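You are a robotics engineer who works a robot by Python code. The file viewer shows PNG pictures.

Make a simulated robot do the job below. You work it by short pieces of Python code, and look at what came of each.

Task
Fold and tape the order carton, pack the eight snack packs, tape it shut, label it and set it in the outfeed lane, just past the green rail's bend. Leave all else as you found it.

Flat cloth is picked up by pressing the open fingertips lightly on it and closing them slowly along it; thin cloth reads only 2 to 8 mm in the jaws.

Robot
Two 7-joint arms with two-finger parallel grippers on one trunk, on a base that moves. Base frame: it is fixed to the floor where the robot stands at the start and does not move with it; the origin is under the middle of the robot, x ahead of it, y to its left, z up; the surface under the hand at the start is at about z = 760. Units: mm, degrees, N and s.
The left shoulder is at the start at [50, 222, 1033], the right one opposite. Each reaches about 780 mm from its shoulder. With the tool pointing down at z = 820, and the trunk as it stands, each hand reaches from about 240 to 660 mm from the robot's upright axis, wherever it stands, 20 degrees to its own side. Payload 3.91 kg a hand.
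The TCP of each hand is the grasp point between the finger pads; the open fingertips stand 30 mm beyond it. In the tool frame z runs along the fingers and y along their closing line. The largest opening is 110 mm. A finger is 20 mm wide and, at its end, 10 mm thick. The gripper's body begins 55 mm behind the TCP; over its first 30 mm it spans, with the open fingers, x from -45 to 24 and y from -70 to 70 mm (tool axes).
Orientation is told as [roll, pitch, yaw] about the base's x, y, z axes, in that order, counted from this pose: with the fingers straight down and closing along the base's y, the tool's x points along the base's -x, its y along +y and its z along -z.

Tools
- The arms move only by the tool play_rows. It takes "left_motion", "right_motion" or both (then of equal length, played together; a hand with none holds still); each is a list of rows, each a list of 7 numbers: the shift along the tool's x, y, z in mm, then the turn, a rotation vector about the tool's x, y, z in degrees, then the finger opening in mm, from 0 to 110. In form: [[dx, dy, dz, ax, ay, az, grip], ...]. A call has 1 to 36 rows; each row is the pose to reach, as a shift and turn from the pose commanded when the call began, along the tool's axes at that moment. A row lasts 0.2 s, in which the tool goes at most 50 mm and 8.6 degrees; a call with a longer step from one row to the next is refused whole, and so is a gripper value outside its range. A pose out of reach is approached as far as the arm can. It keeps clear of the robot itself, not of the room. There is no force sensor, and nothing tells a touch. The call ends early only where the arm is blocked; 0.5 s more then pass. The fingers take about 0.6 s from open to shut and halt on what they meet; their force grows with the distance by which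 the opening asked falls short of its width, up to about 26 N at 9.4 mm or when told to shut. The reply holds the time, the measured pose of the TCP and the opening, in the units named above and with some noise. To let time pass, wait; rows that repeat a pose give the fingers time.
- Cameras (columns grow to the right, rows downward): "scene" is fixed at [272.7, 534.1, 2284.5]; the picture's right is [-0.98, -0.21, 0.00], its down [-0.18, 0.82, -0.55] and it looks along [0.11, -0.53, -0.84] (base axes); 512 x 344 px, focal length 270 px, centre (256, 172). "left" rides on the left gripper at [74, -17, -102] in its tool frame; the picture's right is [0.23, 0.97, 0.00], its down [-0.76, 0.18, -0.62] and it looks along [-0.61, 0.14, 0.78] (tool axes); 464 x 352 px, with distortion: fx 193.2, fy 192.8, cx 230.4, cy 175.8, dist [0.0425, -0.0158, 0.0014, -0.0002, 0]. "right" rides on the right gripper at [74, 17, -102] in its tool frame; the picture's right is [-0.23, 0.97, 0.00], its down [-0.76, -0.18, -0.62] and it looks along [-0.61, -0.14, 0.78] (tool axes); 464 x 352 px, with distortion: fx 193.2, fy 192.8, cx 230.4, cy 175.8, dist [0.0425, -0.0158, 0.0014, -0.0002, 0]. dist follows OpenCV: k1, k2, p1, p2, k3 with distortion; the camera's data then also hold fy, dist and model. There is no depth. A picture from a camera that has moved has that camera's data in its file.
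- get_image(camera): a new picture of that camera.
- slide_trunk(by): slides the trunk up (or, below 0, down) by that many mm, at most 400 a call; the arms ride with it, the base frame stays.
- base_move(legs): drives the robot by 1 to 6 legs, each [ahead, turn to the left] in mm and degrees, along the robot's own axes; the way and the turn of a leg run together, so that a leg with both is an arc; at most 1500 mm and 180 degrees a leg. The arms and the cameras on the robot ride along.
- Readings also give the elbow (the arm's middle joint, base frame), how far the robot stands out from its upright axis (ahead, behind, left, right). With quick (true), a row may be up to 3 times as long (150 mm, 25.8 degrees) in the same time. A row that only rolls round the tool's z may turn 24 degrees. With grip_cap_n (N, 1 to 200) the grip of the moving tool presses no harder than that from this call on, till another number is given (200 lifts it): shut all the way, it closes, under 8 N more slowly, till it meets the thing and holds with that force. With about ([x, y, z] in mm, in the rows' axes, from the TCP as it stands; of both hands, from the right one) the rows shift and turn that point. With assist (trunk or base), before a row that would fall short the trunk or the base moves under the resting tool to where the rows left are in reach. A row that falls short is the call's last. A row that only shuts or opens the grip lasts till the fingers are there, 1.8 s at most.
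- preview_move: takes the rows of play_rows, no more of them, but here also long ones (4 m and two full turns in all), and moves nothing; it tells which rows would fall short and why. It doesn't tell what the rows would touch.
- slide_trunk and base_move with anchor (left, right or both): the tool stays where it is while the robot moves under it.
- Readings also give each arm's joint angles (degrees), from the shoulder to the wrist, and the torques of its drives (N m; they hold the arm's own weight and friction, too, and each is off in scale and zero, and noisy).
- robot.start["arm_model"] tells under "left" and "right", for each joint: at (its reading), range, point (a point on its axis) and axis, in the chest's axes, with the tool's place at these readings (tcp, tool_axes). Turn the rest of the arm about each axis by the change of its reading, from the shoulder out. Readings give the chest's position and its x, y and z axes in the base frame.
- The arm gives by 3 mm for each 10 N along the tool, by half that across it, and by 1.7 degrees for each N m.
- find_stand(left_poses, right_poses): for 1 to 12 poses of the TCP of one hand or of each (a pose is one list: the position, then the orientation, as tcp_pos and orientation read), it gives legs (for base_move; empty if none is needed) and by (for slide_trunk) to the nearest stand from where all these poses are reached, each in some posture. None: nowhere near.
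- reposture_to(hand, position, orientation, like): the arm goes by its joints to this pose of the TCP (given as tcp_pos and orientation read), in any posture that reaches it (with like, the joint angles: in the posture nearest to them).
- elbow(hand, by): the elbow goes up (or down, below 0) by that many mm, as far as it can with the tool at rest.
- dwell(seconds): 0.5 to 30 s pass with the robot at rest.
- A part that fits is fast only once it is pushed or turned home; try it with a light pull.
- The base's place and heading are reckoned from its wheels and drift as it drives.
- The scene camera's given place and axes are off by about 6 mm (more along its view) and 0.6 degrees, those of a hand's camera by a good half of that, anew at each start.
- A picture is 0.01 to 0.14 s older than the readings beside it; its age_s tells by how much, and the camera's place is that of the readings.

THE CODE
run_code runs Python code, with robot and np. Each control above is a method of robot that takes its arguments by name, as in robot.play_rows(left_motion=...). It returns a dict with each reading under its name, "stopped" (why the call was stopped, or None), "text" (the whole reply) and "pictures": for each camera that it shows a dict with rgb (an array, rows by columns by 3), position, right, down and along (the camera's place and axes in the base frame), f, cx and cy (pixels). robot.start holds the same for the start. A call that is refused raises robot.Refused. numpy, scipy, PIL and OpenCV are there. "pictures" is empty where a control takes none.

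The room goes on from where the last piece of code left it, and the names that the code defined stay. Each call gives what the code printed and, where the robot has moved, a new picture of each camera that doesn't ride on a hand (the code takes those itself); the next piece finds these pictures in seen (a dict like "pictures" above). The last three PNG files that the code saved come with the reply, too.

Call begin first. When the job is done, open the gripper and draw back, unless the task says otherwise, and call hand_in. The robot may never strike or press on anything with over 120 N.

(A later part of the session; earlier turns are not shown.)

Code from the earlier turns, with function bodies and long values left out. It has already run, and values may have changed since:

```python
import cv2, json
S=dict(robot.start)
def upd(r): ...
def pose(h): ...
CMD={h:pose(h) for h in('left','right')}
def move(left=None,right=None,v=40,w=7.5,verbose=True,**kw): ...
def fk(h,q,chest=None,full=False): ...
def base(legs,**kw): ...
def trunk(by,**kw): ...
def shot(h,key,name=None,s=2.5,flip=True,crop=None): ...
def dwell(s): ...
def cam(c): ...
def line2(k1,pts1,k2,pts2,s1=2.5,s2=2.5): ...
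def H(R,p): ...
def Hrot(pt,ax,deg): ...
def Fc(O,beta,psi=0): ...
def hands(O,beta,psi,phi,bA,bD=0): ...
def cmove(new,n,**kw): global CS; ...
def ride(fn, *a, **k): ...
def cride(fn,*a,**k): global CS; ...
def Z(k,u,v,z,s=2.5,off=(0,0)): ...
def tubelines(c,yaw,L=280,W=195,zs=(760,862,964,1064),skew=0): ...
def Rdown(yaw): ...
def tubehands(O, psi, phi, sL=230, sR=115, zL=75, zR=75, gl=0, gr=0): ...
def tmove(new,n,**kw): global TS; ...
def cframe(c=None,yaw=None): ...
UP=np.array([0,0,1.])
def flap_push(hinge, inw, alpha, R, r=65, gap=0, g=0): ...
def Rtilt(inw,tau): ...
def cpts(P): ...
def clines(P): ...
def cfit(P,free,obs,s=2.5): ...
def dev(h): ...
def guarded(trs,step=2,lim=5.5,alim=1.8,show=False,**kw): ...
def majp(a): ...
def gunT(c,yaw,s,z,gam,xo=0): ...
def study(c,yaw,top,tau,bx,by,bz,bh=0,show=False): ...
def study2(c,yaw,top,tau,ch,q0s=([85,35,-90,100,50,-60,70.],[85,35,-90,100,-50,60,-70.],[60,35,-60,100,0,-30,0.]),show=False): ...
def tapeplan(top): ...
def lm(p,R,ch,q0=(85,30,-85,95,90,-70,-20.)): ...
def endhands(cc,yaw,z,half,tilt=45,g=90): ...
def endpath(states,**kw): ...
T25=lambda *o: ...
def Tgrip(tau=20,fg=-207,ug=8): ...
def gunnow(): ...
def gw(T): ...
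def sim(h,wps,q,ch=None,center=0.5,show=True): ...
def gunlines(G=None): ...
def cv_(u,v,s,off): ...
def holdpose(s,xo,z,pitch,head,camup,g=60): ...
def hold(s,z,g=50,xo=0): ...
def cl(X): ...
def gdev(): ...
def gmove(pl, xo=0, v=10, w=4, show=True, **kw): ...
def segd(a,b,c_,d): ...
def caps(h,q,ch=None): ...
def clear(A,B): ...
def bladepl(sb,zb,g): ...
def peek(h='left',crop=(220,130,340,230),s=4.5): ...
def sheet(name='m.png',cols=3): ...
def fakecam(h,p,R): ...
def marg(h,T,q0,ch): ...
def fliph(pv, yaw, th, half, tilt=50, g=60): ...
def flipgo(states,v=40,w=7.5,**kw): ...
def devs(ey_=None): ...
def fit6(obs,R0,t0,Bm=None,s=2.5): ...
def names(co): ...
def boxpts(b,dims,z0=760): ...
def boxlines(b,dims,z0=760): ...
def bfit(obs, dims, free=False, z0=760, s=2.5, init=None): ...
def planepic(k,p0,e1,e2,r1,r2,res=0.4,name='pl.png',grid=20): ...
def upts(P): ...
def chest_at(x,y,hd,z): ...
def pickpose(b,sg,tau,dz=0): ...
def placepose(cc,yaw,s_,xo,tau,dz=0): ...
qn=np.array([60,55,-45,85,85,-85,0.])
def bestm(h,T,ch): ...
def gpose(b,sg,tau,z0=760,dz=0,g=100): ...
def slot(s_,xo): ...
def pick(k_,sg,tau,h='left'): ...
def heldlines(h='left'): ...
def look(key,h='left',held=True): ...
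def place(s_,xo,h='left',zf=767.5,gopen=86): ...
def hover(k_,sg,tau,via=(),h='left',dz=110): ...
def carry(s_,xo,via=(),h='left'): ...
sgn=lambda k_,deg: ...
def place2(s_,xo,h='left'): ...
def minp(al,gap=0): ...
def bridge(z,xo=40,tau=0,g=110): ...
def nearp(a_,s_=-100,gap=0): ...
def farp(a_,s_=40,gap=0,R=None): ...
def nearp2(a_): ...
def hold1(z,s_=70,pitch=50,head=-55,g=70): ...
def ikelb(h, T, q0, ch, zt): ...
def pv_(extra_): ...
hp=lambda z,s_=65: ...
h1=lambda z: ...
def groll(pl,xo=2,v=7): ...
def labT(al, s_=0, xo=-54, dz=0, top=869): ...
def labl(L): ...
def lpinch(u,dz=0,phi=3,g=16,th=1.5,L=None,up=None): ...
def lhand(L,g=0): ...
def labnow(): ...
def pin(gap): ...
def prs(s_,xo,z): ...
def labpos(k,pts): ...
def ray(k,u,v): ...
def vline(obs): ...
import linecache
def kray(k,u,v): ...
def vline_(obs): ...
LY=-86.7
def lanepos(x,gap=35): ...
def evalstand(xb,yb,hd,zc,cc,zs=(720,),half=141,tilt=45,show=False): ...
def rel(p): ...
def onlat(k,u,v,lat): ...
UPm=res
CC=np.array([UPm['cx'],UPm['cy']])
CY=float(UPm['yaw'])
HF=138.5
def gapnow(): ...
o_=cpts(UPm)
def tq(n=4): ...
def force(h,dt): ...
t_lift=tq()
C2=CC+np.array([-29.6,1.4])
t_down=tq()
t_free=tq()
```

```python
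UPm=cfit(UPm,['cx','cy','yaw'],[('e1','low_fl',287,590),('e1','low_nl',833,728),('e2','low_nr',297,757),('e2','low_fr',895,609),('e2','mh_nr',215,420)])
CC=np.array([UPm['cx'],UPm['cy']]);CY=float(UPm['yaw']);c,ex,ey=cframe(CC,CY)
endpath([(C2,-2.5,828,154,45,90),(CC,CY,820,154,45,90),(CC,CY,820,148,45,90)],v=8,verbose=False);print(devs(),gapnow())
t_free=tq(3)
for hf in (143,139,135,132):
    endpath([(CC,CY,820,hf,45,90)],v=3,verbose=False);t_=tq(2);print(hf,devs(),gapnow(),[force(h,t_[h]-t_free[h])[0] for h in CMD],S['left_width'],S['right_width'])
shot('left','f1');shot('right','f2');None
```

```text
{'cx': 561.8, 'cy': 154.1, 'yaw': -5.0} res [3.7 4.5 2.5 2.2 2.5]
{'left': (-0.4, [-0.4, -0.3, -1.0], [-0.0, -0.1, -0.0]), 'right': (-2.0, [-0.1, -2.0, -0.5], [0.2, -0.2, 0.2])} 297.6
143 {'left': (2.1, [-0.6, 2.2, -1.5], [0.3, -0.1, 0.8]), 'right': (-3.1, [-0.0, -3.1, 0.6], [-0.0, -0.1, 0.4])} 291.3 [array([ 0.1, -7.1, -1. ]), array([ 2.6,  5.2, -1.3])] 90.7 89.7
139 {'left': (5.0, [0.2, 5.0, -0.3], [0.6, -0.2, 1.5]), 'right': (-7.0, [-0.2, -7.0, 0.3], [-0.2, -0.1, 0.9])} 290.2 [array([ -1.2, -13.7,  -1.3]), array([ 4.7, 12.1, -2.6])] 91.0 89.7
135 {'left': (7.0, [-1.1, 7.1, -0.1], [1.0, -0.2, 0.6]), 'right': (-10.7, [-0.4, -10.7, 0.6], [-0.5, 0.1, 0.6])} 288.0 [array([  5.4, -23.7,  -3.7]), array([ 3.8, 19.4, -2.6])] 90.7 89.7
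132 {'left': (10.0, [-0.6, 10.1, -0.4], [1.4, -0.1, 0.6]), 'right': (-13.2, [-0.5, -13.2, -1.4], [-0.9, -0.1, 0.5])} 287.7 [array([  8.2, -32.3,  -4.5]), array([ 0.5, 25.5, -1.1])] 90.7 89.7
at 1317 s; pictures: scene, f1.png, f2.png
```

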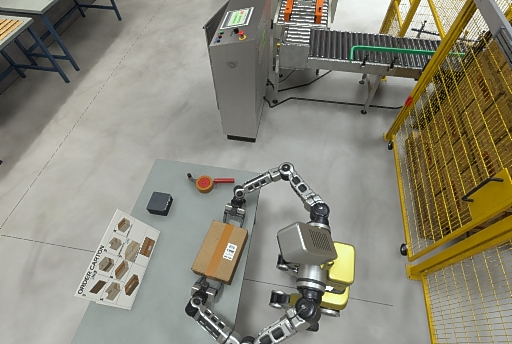

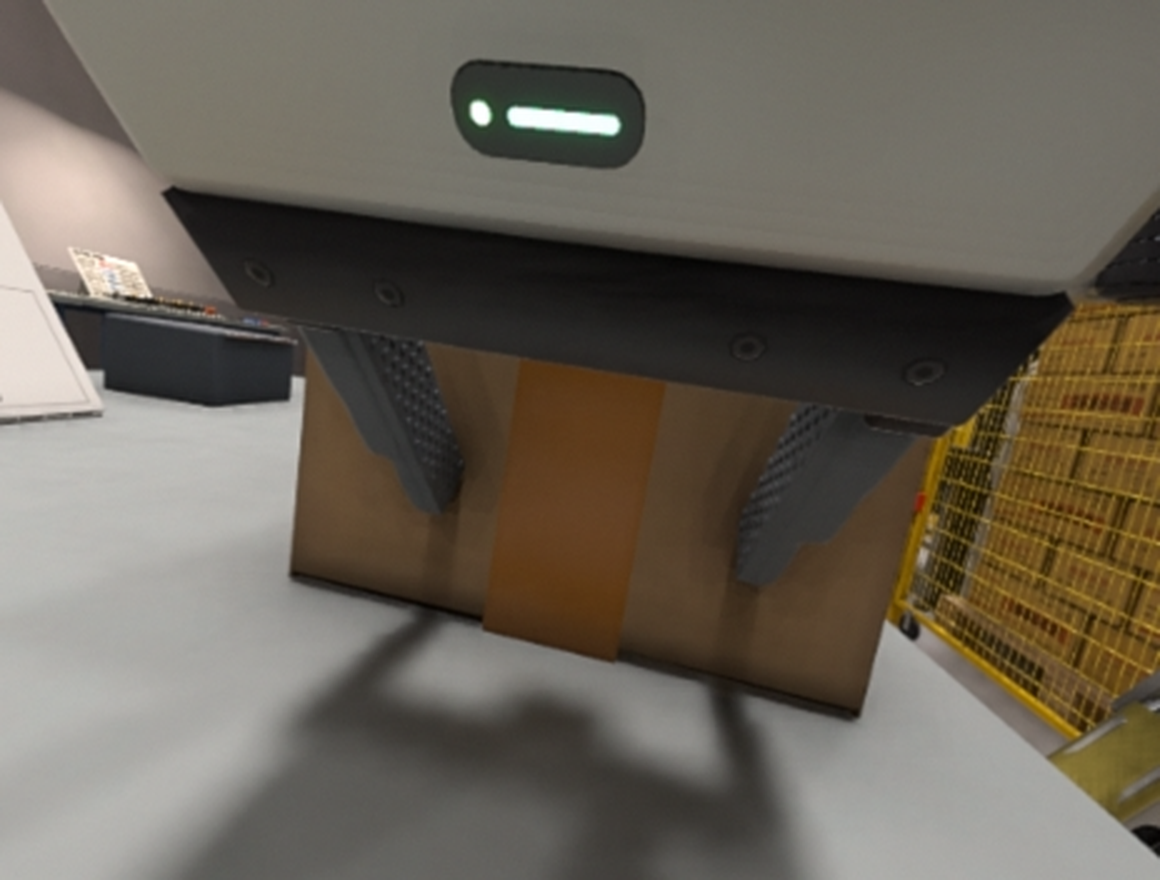

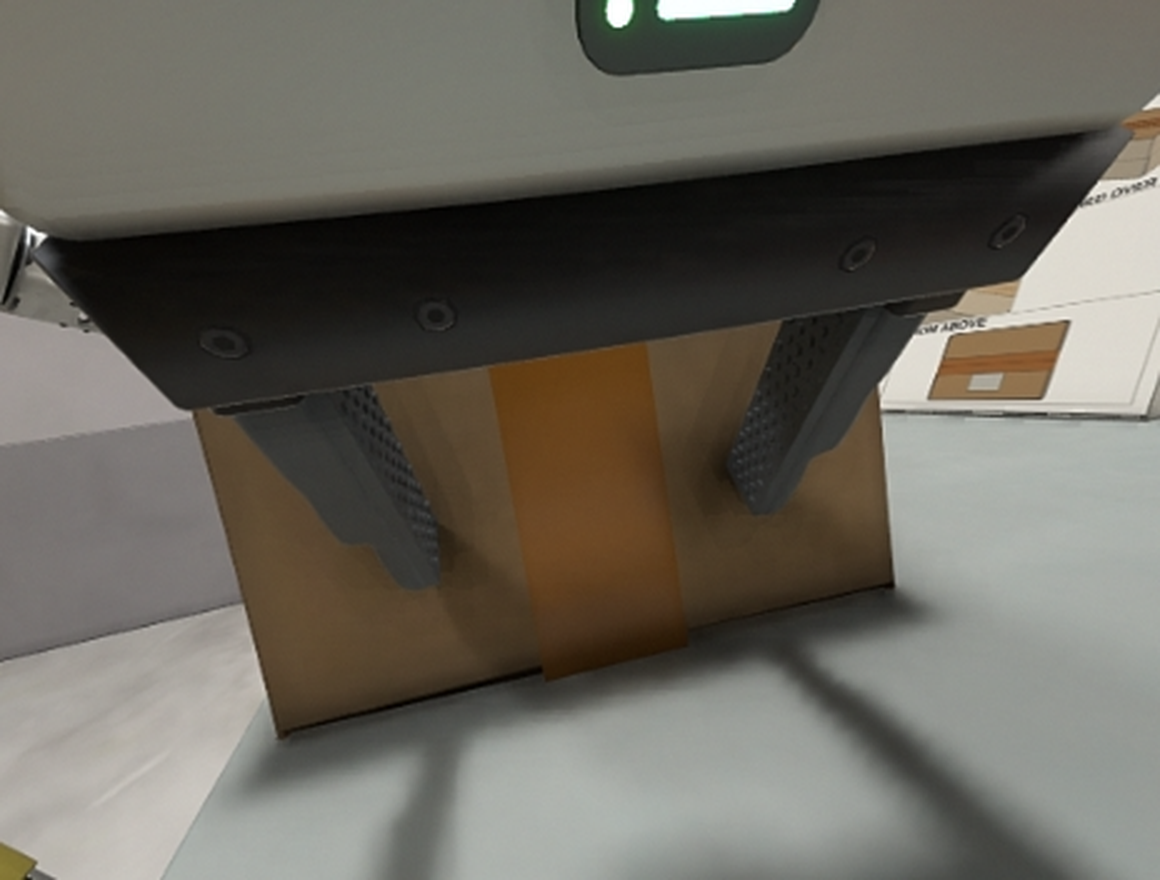

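```python
def tabpos(h):
    p=cam(h);im=np.asarray(p['rgb']).astype(float)[::-1,::-1]
    R_,G_,B_=im[...,0],im[...,1],im[...,2]
    m=((B_<0.42*R_)&(R_>35)&(G_<0.72*R_)).astype('uint8');m[:160]=0;m[:,:160]=0;m[:,310:]=0
    n,lab,stt,cen=cv2.connectedComponentsWithStats(m)
    j=1+np.argmax(stt[1:,4]);ys,xs=np.nonzero(lab==j)
    u0=int(np.median(xs));col=ys[np.abs(xs-u0)<=4]
    return round(float(np.mean(xs[(ys>180)&(ys<200)])),1),float(np.percentile(col,99.5).round(1))
def tabs(): return [tabpos(h) for h in ('left','right')]
print(tabs())
HF=132
endpath([(CC,CY,840,HF,45,90)],v=5,verbose=False);print(tabs(),devs())
t_=tq(3);print(tabs(),[force(h,t_[h]-t_free[h])[0] for h in CMD])
dwell(3);print(tabs())
shot('left','e1');shot('right','e2');None
```

```text
[(230.2, 259.0), (234.2, 266.3)]
[(229.1, 279.0), (233.0, 288.2)] {'left': (11.7, [0.7, 11.7, -2.1], [1.5, -0.1, 0.5]), 'right': (-11.9, [0.1, -12.0, -3.1], [-1.2, -0.1, 0.2])}
[(229.1, 279.0), (232.8, 289.0)] [array([  9.5, -34.8,  -4.3]), array([ 1.2, 27.1, -0.3])]
[(229.0, 279.0), (232.8, 289.0)]
at 1323 s; pictures: scene, e1.png, e2.png
```

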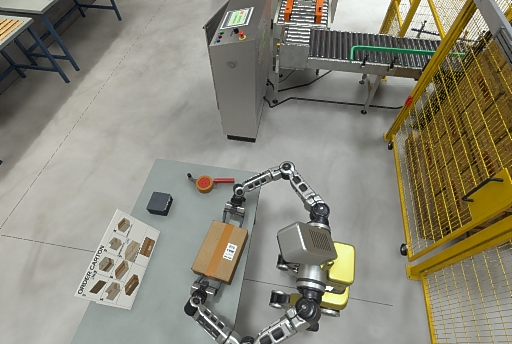

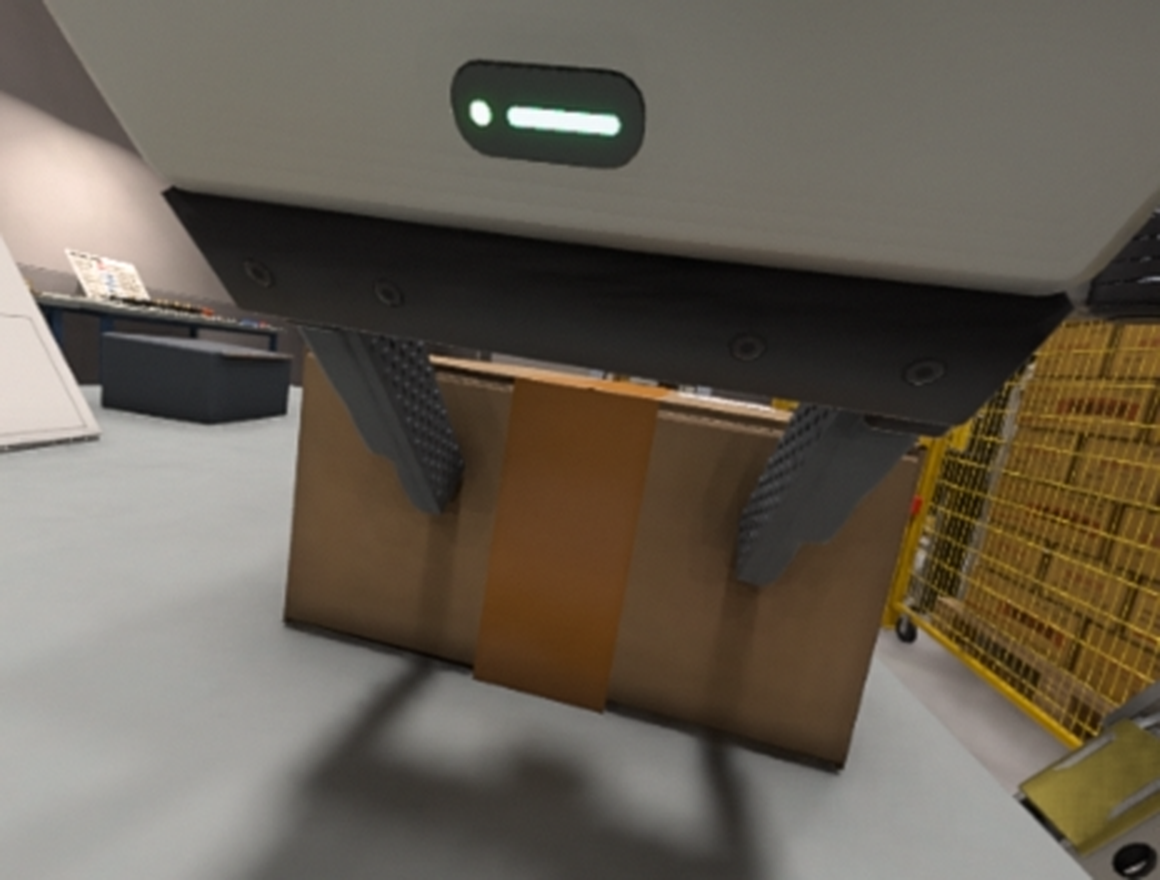

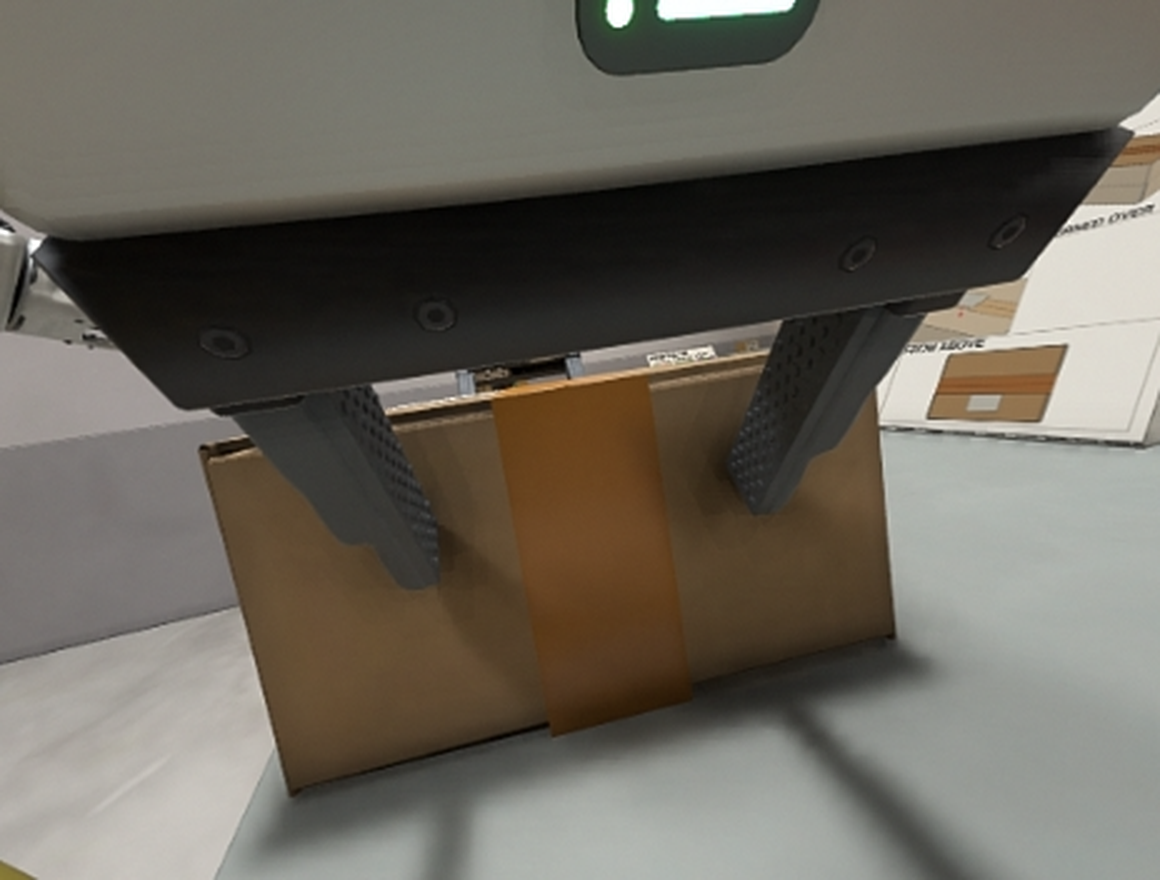

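```python
def wrench(h,dt):
    p,R,pts,axs=fk(h,S[h+'_joint angles'],None,True);pc=p+R@np.array([-10,0,29])
    J=np.c_[np.cross(axs,(pc-pts)/1000),axs]
    return np.linalg.lstsq(J,dt,rcond=None)[0].round(1)
def log(tag):
    print(tag,tabs(),*[(h[0],force(h,np.array(S[h+'_joint torques'])-t_free[h])[0].tolist(),dev(h)[0][2].round(1)) for h in CMD])
for z in (836,830,824,818,821,824,828,834):
    endpath([(CC,CY,z,HF,45,90)],v=3,verbose=False);log(z)
endpath([(CC,CY,834,149,45,90)],v=4,verbose=False);log('free')
for z in (826,818,824,834):
    endpath([(CC,CY,z,149,45,90)],v=3,verbose=False);log(z)
```

```text
836 [(228.7, 277.0), (232.9, 286.0)] ('l', [9.3, -33.7, -6.1], np.float64(-1.0)) ('r', [2.3, 27.8, -2.1], np.float64(-0.3))
830 [(229.1, 271.0), (233.3, 279.7)] ('l', [8.9, -33.2, -6.1], np.float64(-1.1)) ('r', [0.9, 27.0, -1.0], np.float64(-1.2))
824 [(229.9, 265.0), (233.7, 272.0)] ('l', [7.2, -31.3, -5.4], np.float64(-0.0)) ('r', [0.8, 24.6, -0.9], np.float64(-0.5))
818 [(229.7, 258.0), (233.7, 264.0)] ('l', [8.8, -33.7, -6.4], np.float64(0.6)) ('r', [1.2, 27.1, -1.5], np.float64(-1.2))
821 [(229.3, 259.0), (233.5, 267.2)] ('l', [7.9, -31.8, -3.8], np.float64(-2.1)) ('r', [-0.6, 24.6, 0.8], np.float64(-1.3))
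824 [(229.2, 262.0), (233.7, 270.0)] ('l', [8.3, -32.5, -3.7], np.float64(-1.7)) ('r', [-1.0, 25.2, 1.3], np.float64(-1.1))
828 [(229.6, 267.0), (233.9, 274.0)] ('l', [9.8, -33.8, -4.4], np.float64(-2.0)) ('r', [-0.2, 26.0, 0.7], np.float64(-3.4))
834 [(228.6, 273.0), (233.6, 281.0)] ('l', [8.1, -32.2, -3.4], np.float64(-1.4)) ('r', [-1.2, 25.4, 1.4], np.float64(-2.1))
free [(229.2, 273.0), (233.7, 283.0)] ('l', [-0.9, 2.7, 1.0], np.float64(-0.4)) ('r', [1.0, -0.2, -0.6], np.float64(-0.0))
826 [(228.8, 264.0), (234.5, 272.0)] ('l', [-1.0, 2.6, 1.3], np.float64(-1.3)) ('r', [1.3, 1.2, -0.5], np.float64(-0.2))
818 [(228.7, 255.0), (234.3, 262.0)] ('l', [0.6, 0.5, 0.2], np.float64(-0.8)) ('r', [0.9, 1.1, -0.1], np.float64(-0.9))
824 [(228.5, 261.0), (234.2, 269.0)] ('l', [-0.3, 2.0, 1.1], np.float64(-1.9)) ('r', [2.1, 1.9, -1.0], np.float64(-0.5))
834 [(228.7, 272.9), (233.9, 280.5)] ('l', [0.1, 1.8, 0.9], np.float64(-2.2)) ('r', [0.8, 0.3, -0.4], np.float64(-0.6))
at 1334 s; pictures: scene
```

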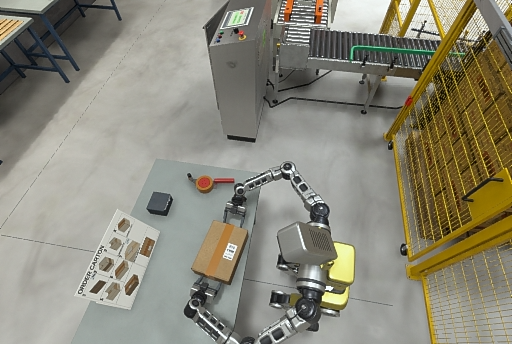

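```python
def padhands(cc,yaw,z,half,th=28,g=110):
    c_,ex_,ey_=cframe(cc,yaw);out=[];t=np.radians(th)
    for sg in(1,-1):
        zt=-sg*ey_*np.sin(t)-UP*np.cos(t);xt=-ex_;yt=np.cross(zt,xt);R=np.c_[xt,yt,zt]
        out.append((c_+sg*ey_*half+UP*z-R@np.array([0,sg*55,29.5]),R,g))
    return out
def padpath(states,**kw):
    L=[];Rr=[]
    for s_ in states:
        l,r=padhands(*s_);L.append(l);Rr.append(r)
    return move(left=L,right=Rr,**kw)
endpath([(CC,CY,850,165,45,90),(CC,CY,910,180,38,100),(CC,CY,965,195,28,100)],verbose=False)
for i_,h in enumerate(('left','right')):
    print(h);sim(h,[endhands(CC,CY,965,195,28,100)[i_]]+[padhands(CC,CY,z,hf)[i_] for z,hf in((950,170),(880,160),(824,155),(824,135),(870,135))],S[h+'_joint angles'])
print(padhands(CC,CY,824,143))
print('lane')
cc=lanepos(-295)
for xb,hd,zc in [(-140,-86,930),(-140,-86,980),(-180,-86,950),(-100,-86,950),(-100,-95,950)]:
    ch=chest_at(xb,-1715,hd,zc);print(xb,hd,zc)
    for i_,h in enumerate(('left','right')):
        sim(h,[padhands(cc,LY,z,135)[i_] for z in (850,716)],qn,ch)
look('a1','left',False);look('a2','right',False)
```

```text
left
[581. 371. 986.] [  86.   43.  -62.   71.  105. -101.  -62.] elb [ 340.  556. 1045.] 14
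[ 574.  289. 1002.] [ 91.  36. -69.  75. 108. -95.  39.] elb [ 359.  528. 1064.] 20
[573. 279. 932.] [ 83.  38. -70.  79. 104. -88.  38.] elb [ 355.  534. 1029.] 27
[572. 274. 876.] [ 77.  38. -70.  80. 100. -83.  36.] elb [ 351.  533. 1001.] 32
[571. 254. 876.] [ 76.  35. -70.  81.  99. -83.  38.] elb [357. 523. 998.] 32
[571. 254. 922.] [ 81.  35. -68.  80. 101. -87.  41.] elb [ 362.  520. 1018.] 28
right
[543. -62. 986.] [102.  52. -88.  87. 118. -83. -49.] elb [ 294. -298. 1093.] 32
[ 550.   19. 1002.] [106.  41. -91.  85. 119. -78.  50.] elb [ 328. -256. 1116.] 37
[551.  29. 932.] [ 94.  41. -87.  89. 110. -74.  51.] elb [ 335. -258. 1069.] 41
[551.  34. 876.] [ 85.  40. -84.  90. 103. -71.  51.] elb [ 336. -256. 1031.] 44
[553.  54. 876.] [ 82.  37. -80.  89. 100. -72.  53.] elb [ 345. -242. 1020.] 43
[553.  54. 922.] [ 85.  36. -75.  88. 101. -78.  55.] elb [ 349. -239. 1034.] 37
[(array([571.4, 262. , 875.9]), array([[-1. ,  0.1, -0. ],
       [ 0.1,  0.9, -0.5],
       [-0. , -0.5, -0.9]]), 110), (array([552.3,  46.3, 875.9]), array([[-1. ,  0.1,  0. ],
       [ 0.1,  0.9,  0.5],
       [-0. ,  0.5, -0.9]]), 110)]
lane
-140 -86 930
[ -195. -2262.   902.] [ 93.  -6. -56.  44.  86. -94.  50.] elb [   58. -2048.   955.] 17
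[ -195. -2262.   768.] [ 78.  -1. -63.  54.  82. -82.  50.] elb [   82. -2046.   876.] 22
[ -395. -2274.   902.] [  88.   42.  -53.   59.   98. -111.   24.] elb [ -529. -2027.   935.] 4
[ -395. -2274.   768.] [ 72.  47. -56.  67.  97. -96.  19.] elb [ -550. -2004.   874.] 19
-140 -86 980
[ -195. -2262.   902.] [ 86.  -4. -58.  50.  83. -90.  51.] elb [   70. -2050.   970.] 19
[ -195. -2262.   768.] [ 73.  -1. -64.  53.  79. -78.  47.] elb [   81. -2040.   900.] 22
[ -395. -2274.   902.] [  80.   44.  -50.   64.   96. -107.   23.] elb [ -538. -2020.   954.] 8
[ -395. -2274.   768.] [ 65.  46. -54.  66.  94. -92.  16.] elb [ -547. -1999.   900.] 23
-180 -86 950
[ -195. -2262.   902.] [ 88.   2. -56.  54.  86. -94.  51.] elb [   58. -2050.   952.] 21
[ -195. -2262.   768.] [ 75.   6. -63.  60.  82. -82.  48.] elb [   77. -2041.   880.] 29
[ -395. -2274.   902.] [  84.   40.  -51.   64.   96. -108.   29.] elb [ -559. -2034.   937.] 7
[ -395. -2274.   768.] [ 69.  44. -55.  70.  94. -93.  23.] elb [ -577. -2011.   879.] 22
-100 -86 950
[ -195. -2262.   902.] [ 92. -13. -56.  37.  83. -91.  49.] elb [   63. -2043.   973.] 10
[ -195. -2262.   768.] [ 77.  -9. -64.  46.  80. -79.  48.] elb [   83. -2042.   894.] 14
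[ -395. -2274.   902.] [  86.   45.  -53.   56.   97. -111.   17.] elb [ -503. -2017.   949.] 4
[ -395. -2274.   768.] [ 70.  49. -55.  62.  97. -96.  11.] elb [ -519. -1996.   890.] 19
-100 -95 950
[ -195. -2262.   902.] [ 88.   3. -56.  57.  83. -92.  60.] elb [   92. -2084.   949.] 23
[ -195. -2262.   768.] [ 74.   7. -63.  63.  79. -80.  58.] elb [  111. -2076.   877.] 30
[ -395. -2274.   902.] [  91.   27.  -53.   38.   90. -111.    9.] elb [ -470. -2009.   967.] 4
[ -395. -2274.   768.] [ 75.  31. -55.  47.  90. -98.   6.] elb [ -487. -1993.   894.] 17
at 1336 s; pictures: scene, a1.png, a2.png
```

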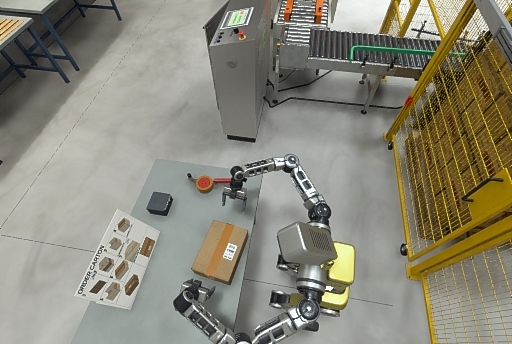

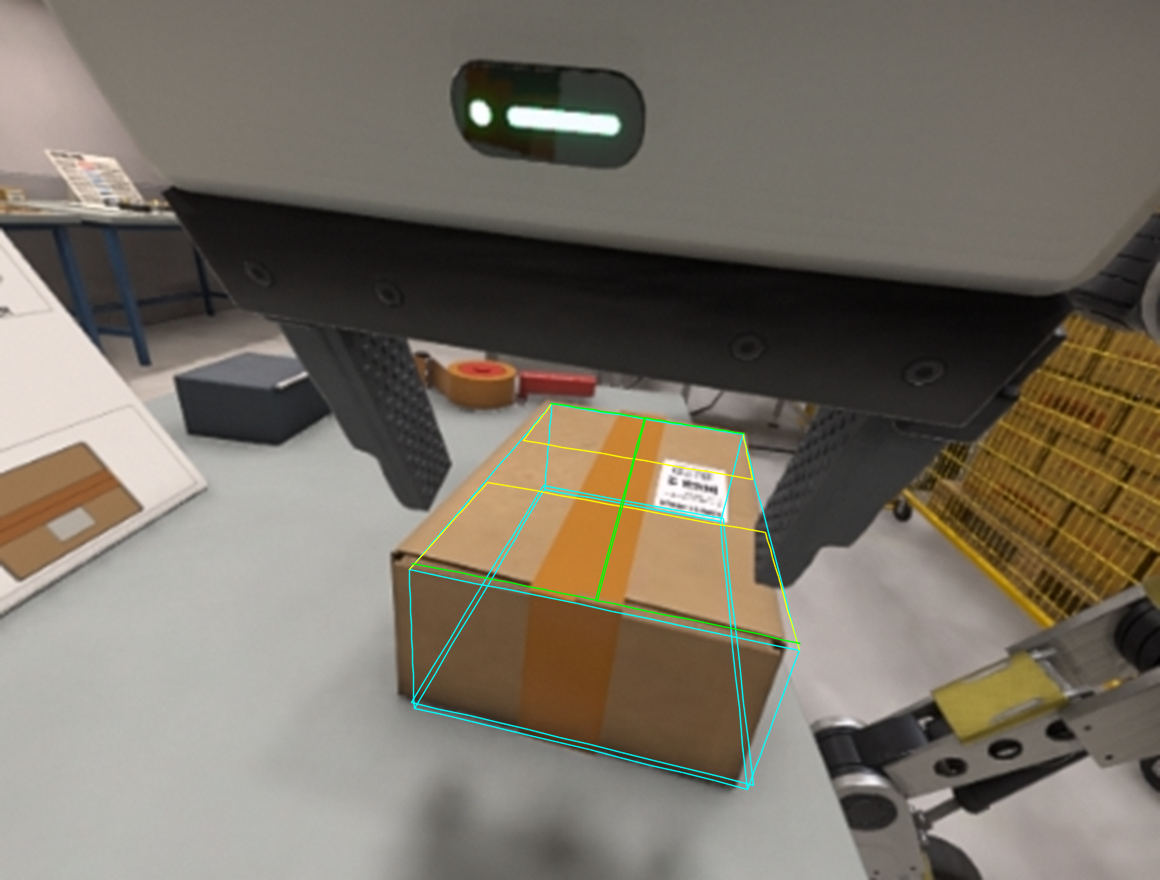

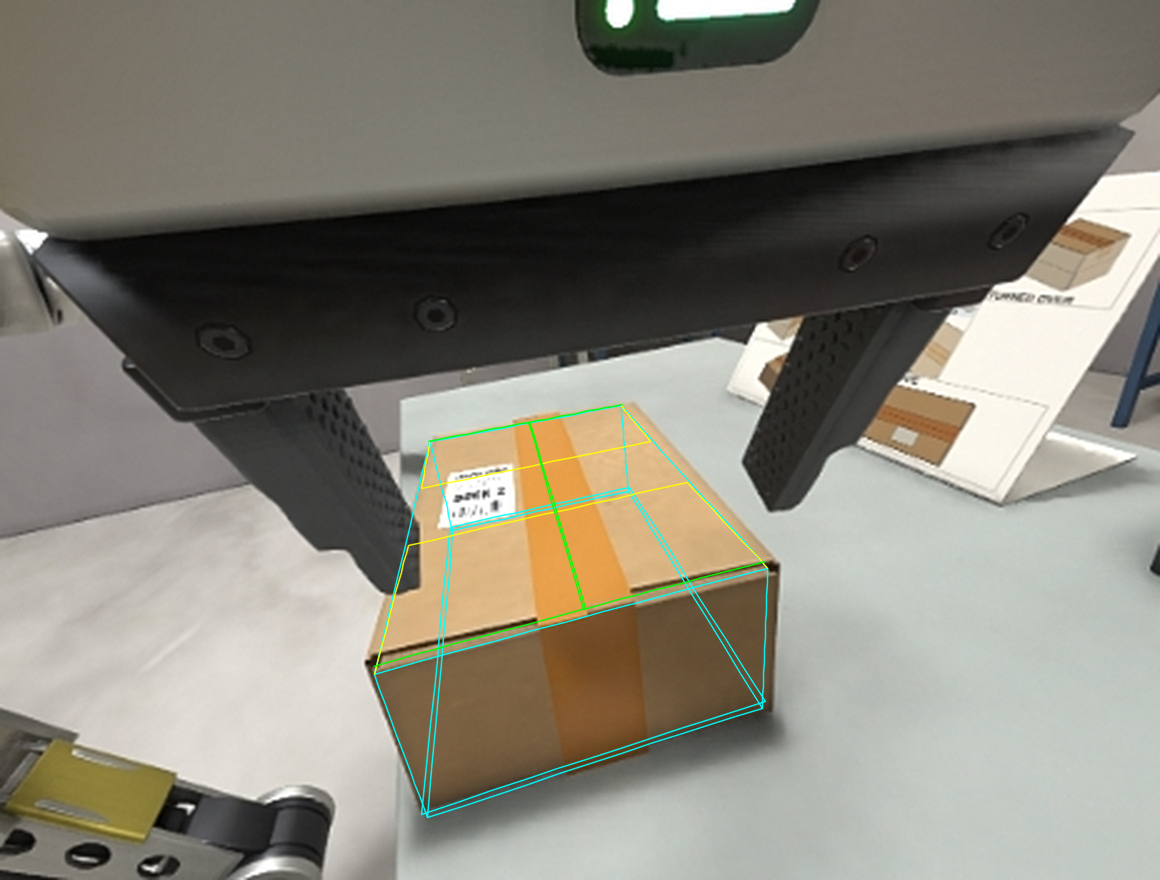

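```python
UPm=cfit(UPm,['cx','cy','yaw','skew'],[('a1','mh_fl',391,557),('a1','low_fl',399,695),('a1','mh_nl',783,652),('a1','low_nl',738,782),('a2','mh_nr',366,662),('a2','low_nr',422,812),('a2','mh_fr',778,569),('a2','low_fr',772,710)])
o_=cpts(UPm);ml=(o_['mh_fl']+o_['mh_nl'])/2;mr=(o_['mh_fr']+o_['mh_nr'])/2
CC=((ml+mr)/2)[:2];CY=float(np.degrees(np.arctan2(-(ml-mr)[0],(ml-mr)[1])));c,ex,ey=cframe(CC,CY);print(CC,CY,ml,mr)
padpath([(CC,CY,950,185),(CC,CY,880,165),(CC,CY,826,156)],v=30)
look('a1','left',False);look('a2','right',False)
```

```text
{'cx': 566.3, 'cy': 152.8, 'yaw': -7.0, 'skew': 2.2} res [3.2 1.4 4.1 0.9 2.9 1.5 3.3 1.2]
[566.3 152.8] -6.989700088414702 [583.1 290.3 866.5] [549.4  15.4 866.5]
left at [580.6 271.6 875.4] o [-28.1  -0.1  -7.4] w 109.8 err [-0.4 -1.6 -2.5] 0.4deg q [ 80  36 -74  76 103 -83  32]
right at [551.1  30.4 878.6] o [28.2  0.2 -6.9] w 107.9 err [-0.4 -2.   0.7] 0.3deg q [ 107   38 -115   90  124  -54   44]
at 1341 s; pictures: scene, a1.png, a2.png
```

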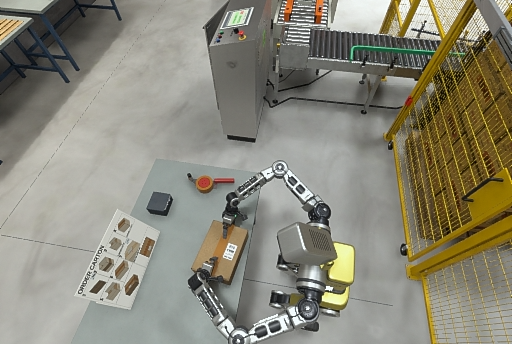

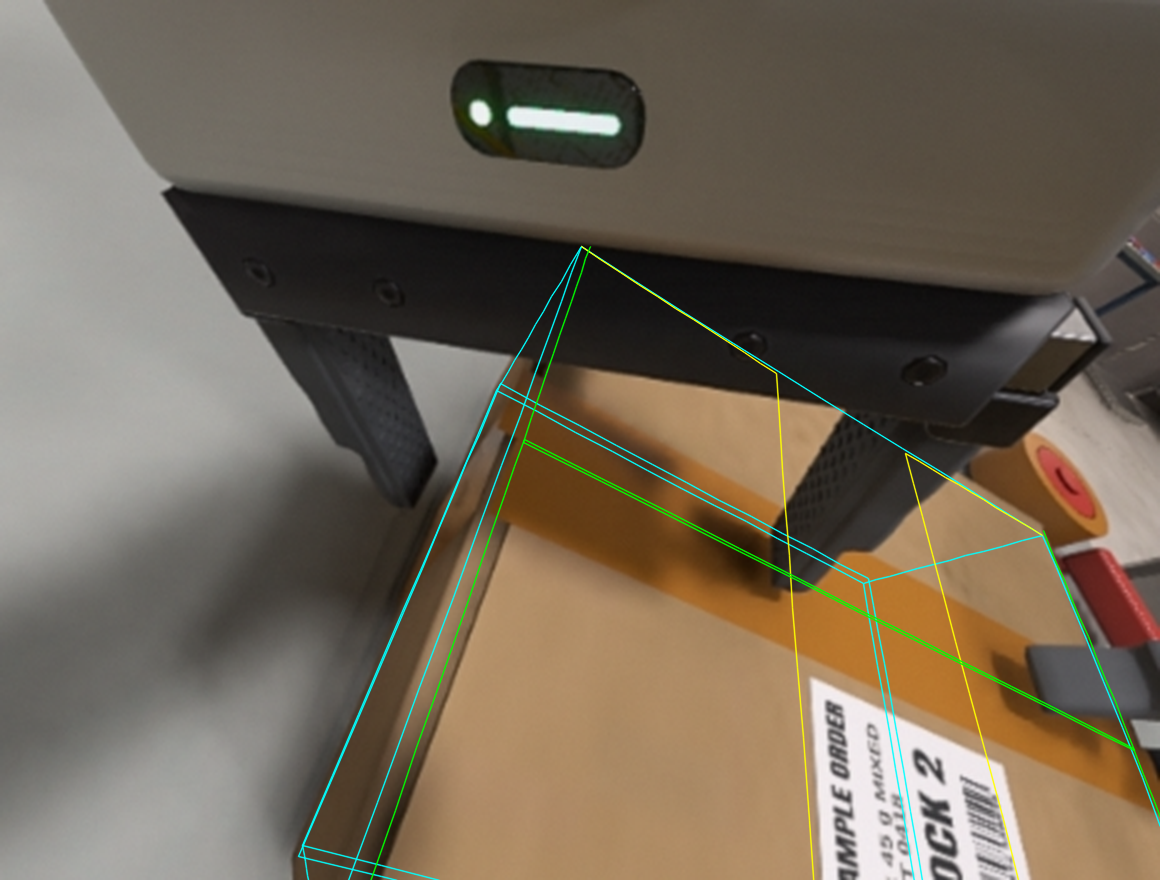

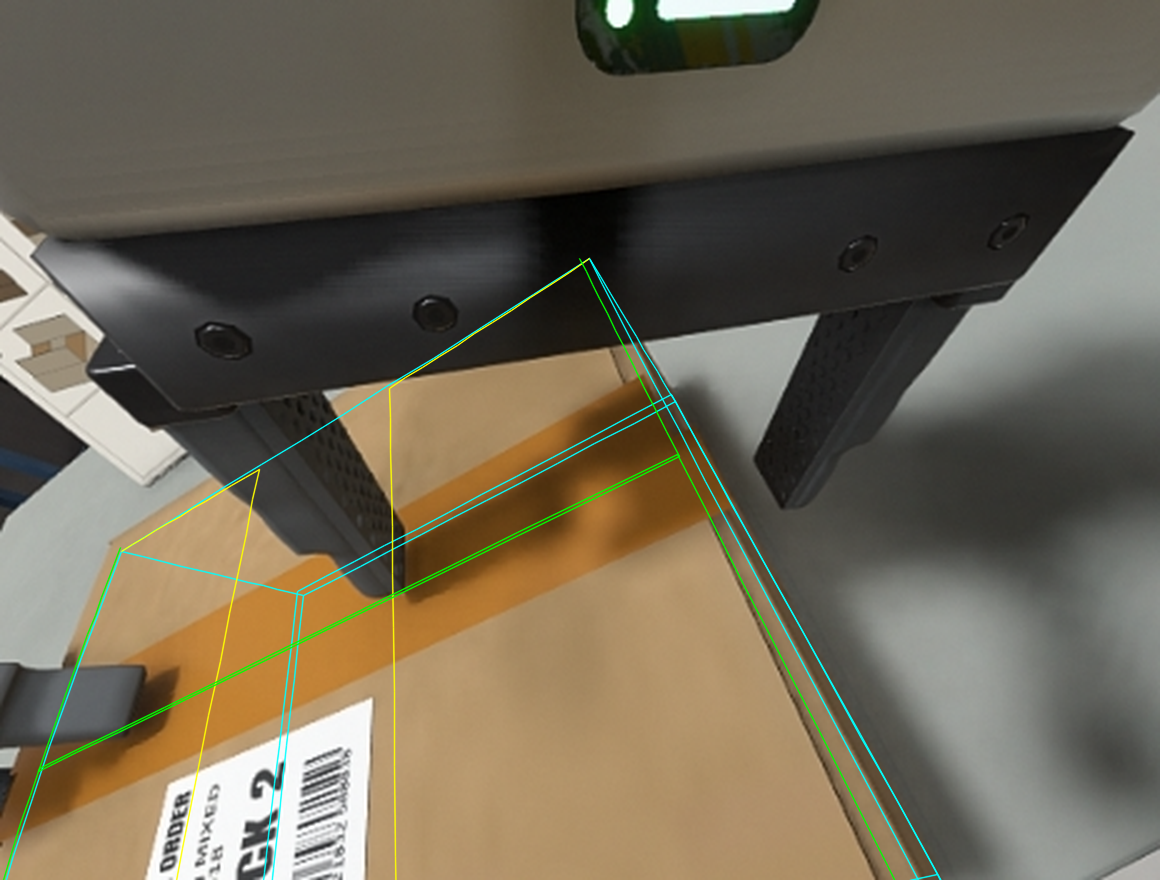

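```python
ZP=827
padpath([(CC,CY,ZP,149)],v=4,verbose=False)
t_free=tq(3);print(S['left_width'],S['right_width'])
def log(tag):
    print(tag,*[(h[0],force(h,np.array(S[h+'_joint torques'])-t_free[h])[0].tolist(),dev(h)[0].round(1).tolist(),dev(h)[1].round(1).tolist(),S[h+'_width']) for h in CMD])
for hf in (144,140,136,133):
    padpath([(CC,CY,ZP,hf)],v=3,verbose=False);log(hf)
HF=133
shot('left','f1');shot('right','f2')
padpath([(CC,CY,ZP+22,HF)],v=5,verbose=False);log('lift')
dwell(2);log('lift')
shot('left','e1');shot('right','e2');None
```

```text
109.8 107.9
144 ('l', [2.4, -5.3, -0.6], [-1.1, -0.3, -1.0], [0.2, -0.0, -0.2], 109.8) ('r', [-0.1, 0.6, 0.2], [-1.5, -2.8, -0.3], [0.2, 0.3, 0.2], 108.0)
140 ('l', [2.2, -12.6, -1.4], [-0.6, 2.2, -2.3], [0.7, -0.3, 0.2], 109.8) ('r', [1.7, 7.9, -1.1], [0.0, -4.4, -0.7], [-0.3, 0.2, -0.0], 109.4)
136 ('l', [6.1, -21.9, -2.8], [0.1, 5.3, -2.8], [1.5, -0.1, 0.3], 109.8) ('r', [2.7, 14.3, -1.1], [-0.4, -7.8, -0.5], [-1.0, 0.5, -0.0], 110.1)
133 ('l', [7.5, -29.1, -3.5], [0.3, 6.9, -2.5], [2.1, -0.2, 0.5], 109.9) ('r', [4.9, 19.6, -1.9], [-0.2, -9.5, 0.0], [-1.5, 0.7, -0.1], 110.1)
lift ('l', [5.4, -27.9, 0.1], [1.5, 7.5, -4.9], [2.2, -0.2, 0.5], 109.9) ('r', [3.1, 18.1, 2.0], [-0.3, -9.2, -2.6], [-1.8, 0.7, 0.1], 110.1)
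lift ('l', [5.8, -28.5, 0.0], [1.5, 7.6, -5.0], [2.2, -0.2, 0.5], 109.9) ('r', [4.4, 19.7, 1.0], [-0.3, -9.2, -2.5], [-1.8, 0.7, 0.1], 110.1)
at 1349 s; pictures: scene, f2.png, e1.png, e2.png
```

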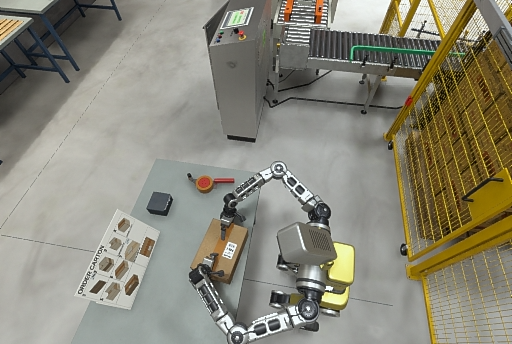

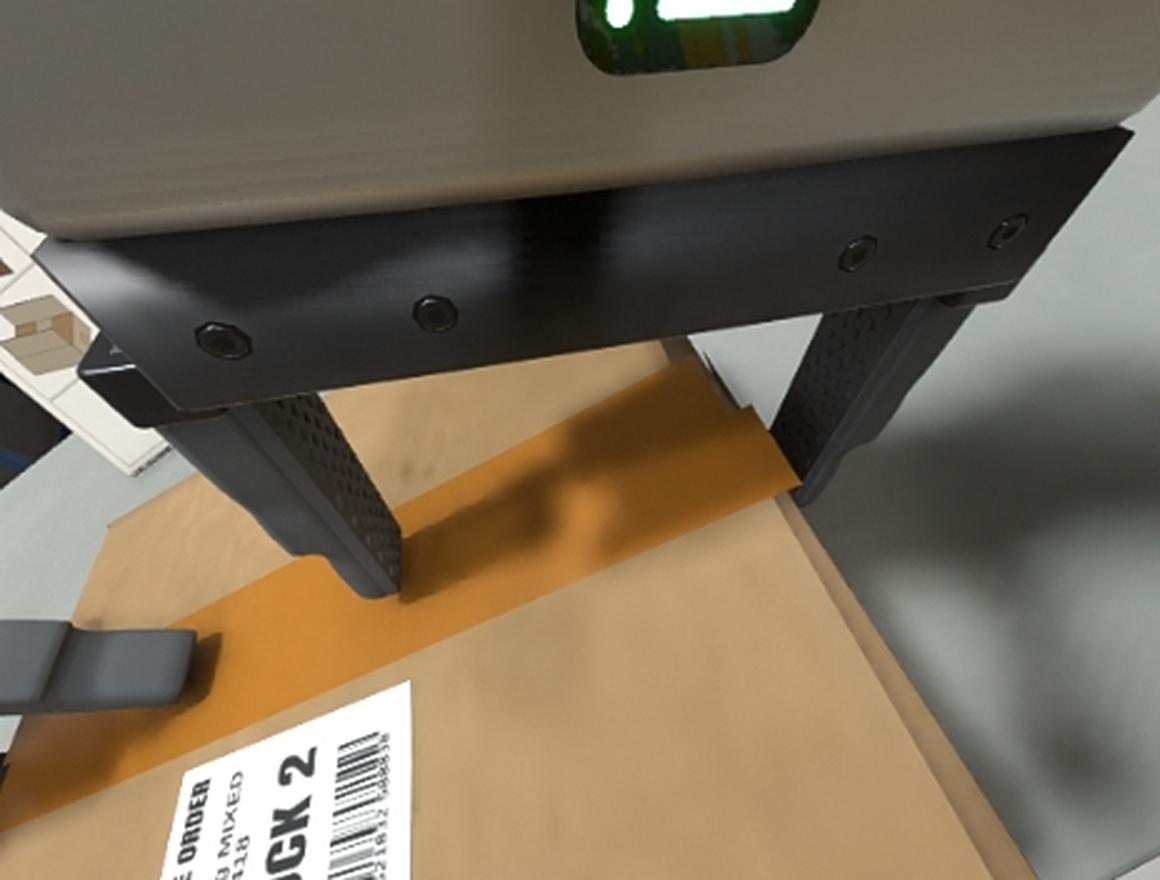

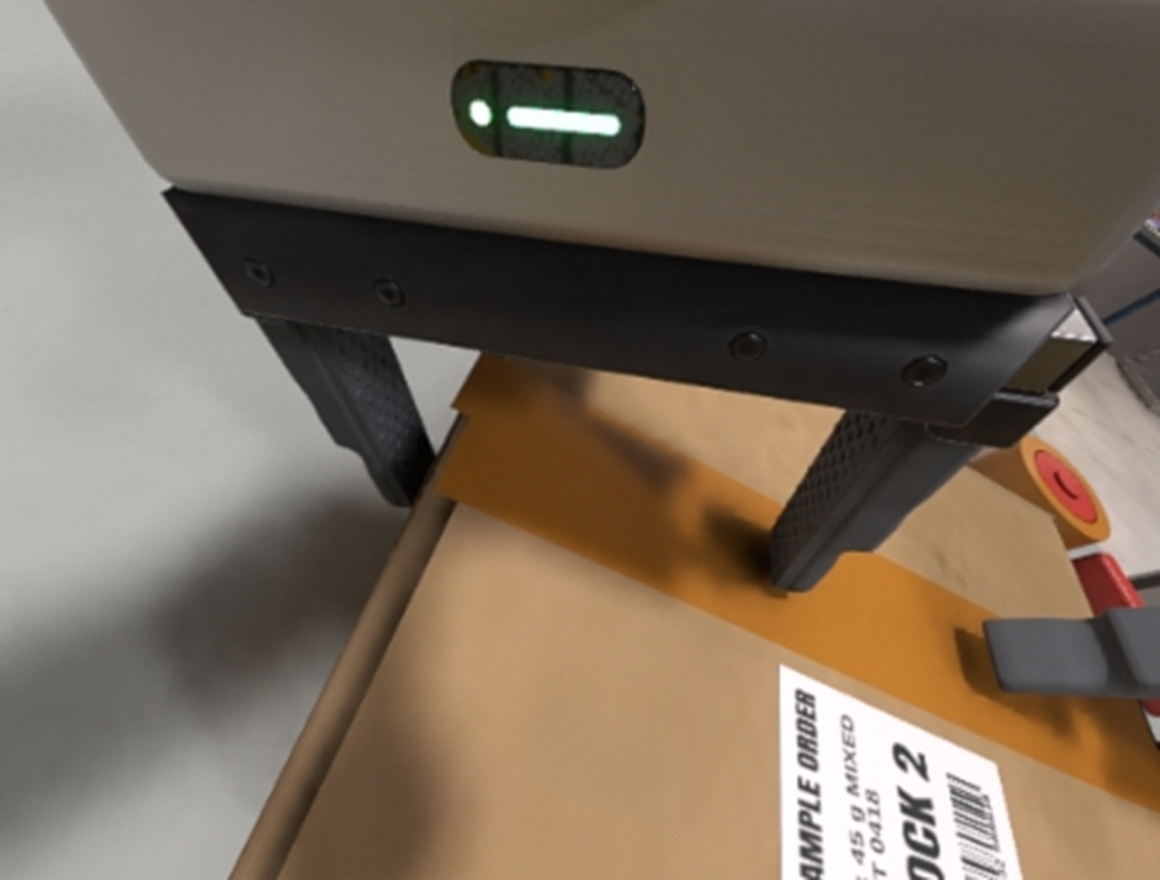

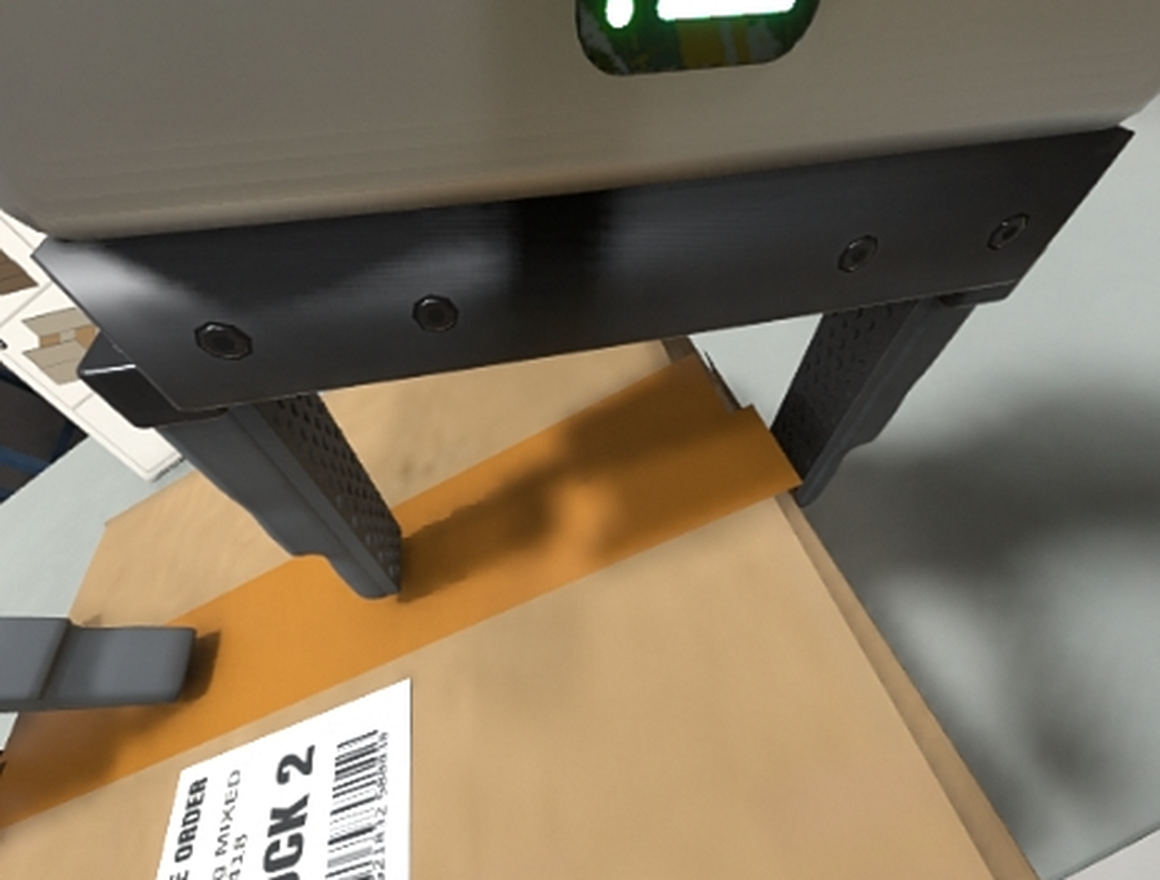

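```python
def labpos(h):
    p=cam(h);im=np.asarray(p['rgb']).astype(float)[::-1,::-1]
    mn=im.min(2);mx=im.max(2)
    m=((mn>0.8*mx)&(mn>170)).astype('uint8');m[:250]=0
    if h=='left': m[:,:290]=0;m[:,420:]=0
    else: m[:,175:]=0
    ys,xs=np.nonzero(m)
    if h=='left': k=np.argsort(xs+ys)[:6]
    else: k=np.argsort(-xs+ys)[:6]
    return round(xs[k].mean(),1),round(ys[k].mean(),1)
def labs(): return [tuple(map(float,labpos(h))) for h in ('left','right')]
L0=labs();print(L0)
dwell(10);print(labs())
padpath([(CC,CY,ZP+70,HF),(CC,CY,ZP+30,HF),(CC,CY,ZP+70,HF),(CC,CY,ZP+30,HF)],v=45,verbose=False);print(labs());log('shake z')
padpath([(CC+[35,0],CY,ZP+30,HF),(CC-[10,0],CY,ZP+30,HF),(CC+[35,0],CY,ZP+30,HF),(CC,CY,ZP+30,HF)],v=45,verbose=False);print(labs());log('shake x')
padpath([(CC+[0,35],CY,ZP+30,HF),(CC-[0,10],CY,ZP+30,HF),(CC+[0,35],CY,ZP+30,HF),(CC,CY,ZP+30,HF)],v=45,verbose=False);print(labs());log('shake y')
shot('left','e1');shot('right','e2');None
```

```text
[(312.7, 266.8), (162.3, 272.7)]
[(312.7, 266.7), (162.3, 272.2)]
[(312.7, 266.7), (161.3, 271.2)]
shake z ('l', [5.8, -28.5, -0.6], [0.1, 7.1, -3.6], [2.1, -0.2, 0.5], 109.9) ('r', [4.1, 18.3, 0.7], [-2.4, -11.2, -1.7], [-1.7, 0.6, 0.1], 110.1)
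[(313.7, 264.7), (161.3, 269.7)]
shake x ('l', [5.9, -29.5, -0.3], [2.4, 6.2, -4.3], [2.3, -0.2, 0.6], 109.9) ('r', [5.5, 21.0, -0.3], [0.5, -10.5, -2.8], [-1.8, 0.7, -0.0], 110.1)
[(313.7, 263.7), (161.3, 268.8)]
shake y ('l', [5.8, -28.6, 0.3], [2.5, 7.5, -5.4], [2.2, -0.1, 0.5], 109.9) ('r', [4.7, 18.3, 0.4], [-0.5, -8.9, -2.4], [-1.7, 0.6, 0.1], 110.1)
at 1364 s; pictures: scene, e1.png, e2.png
```

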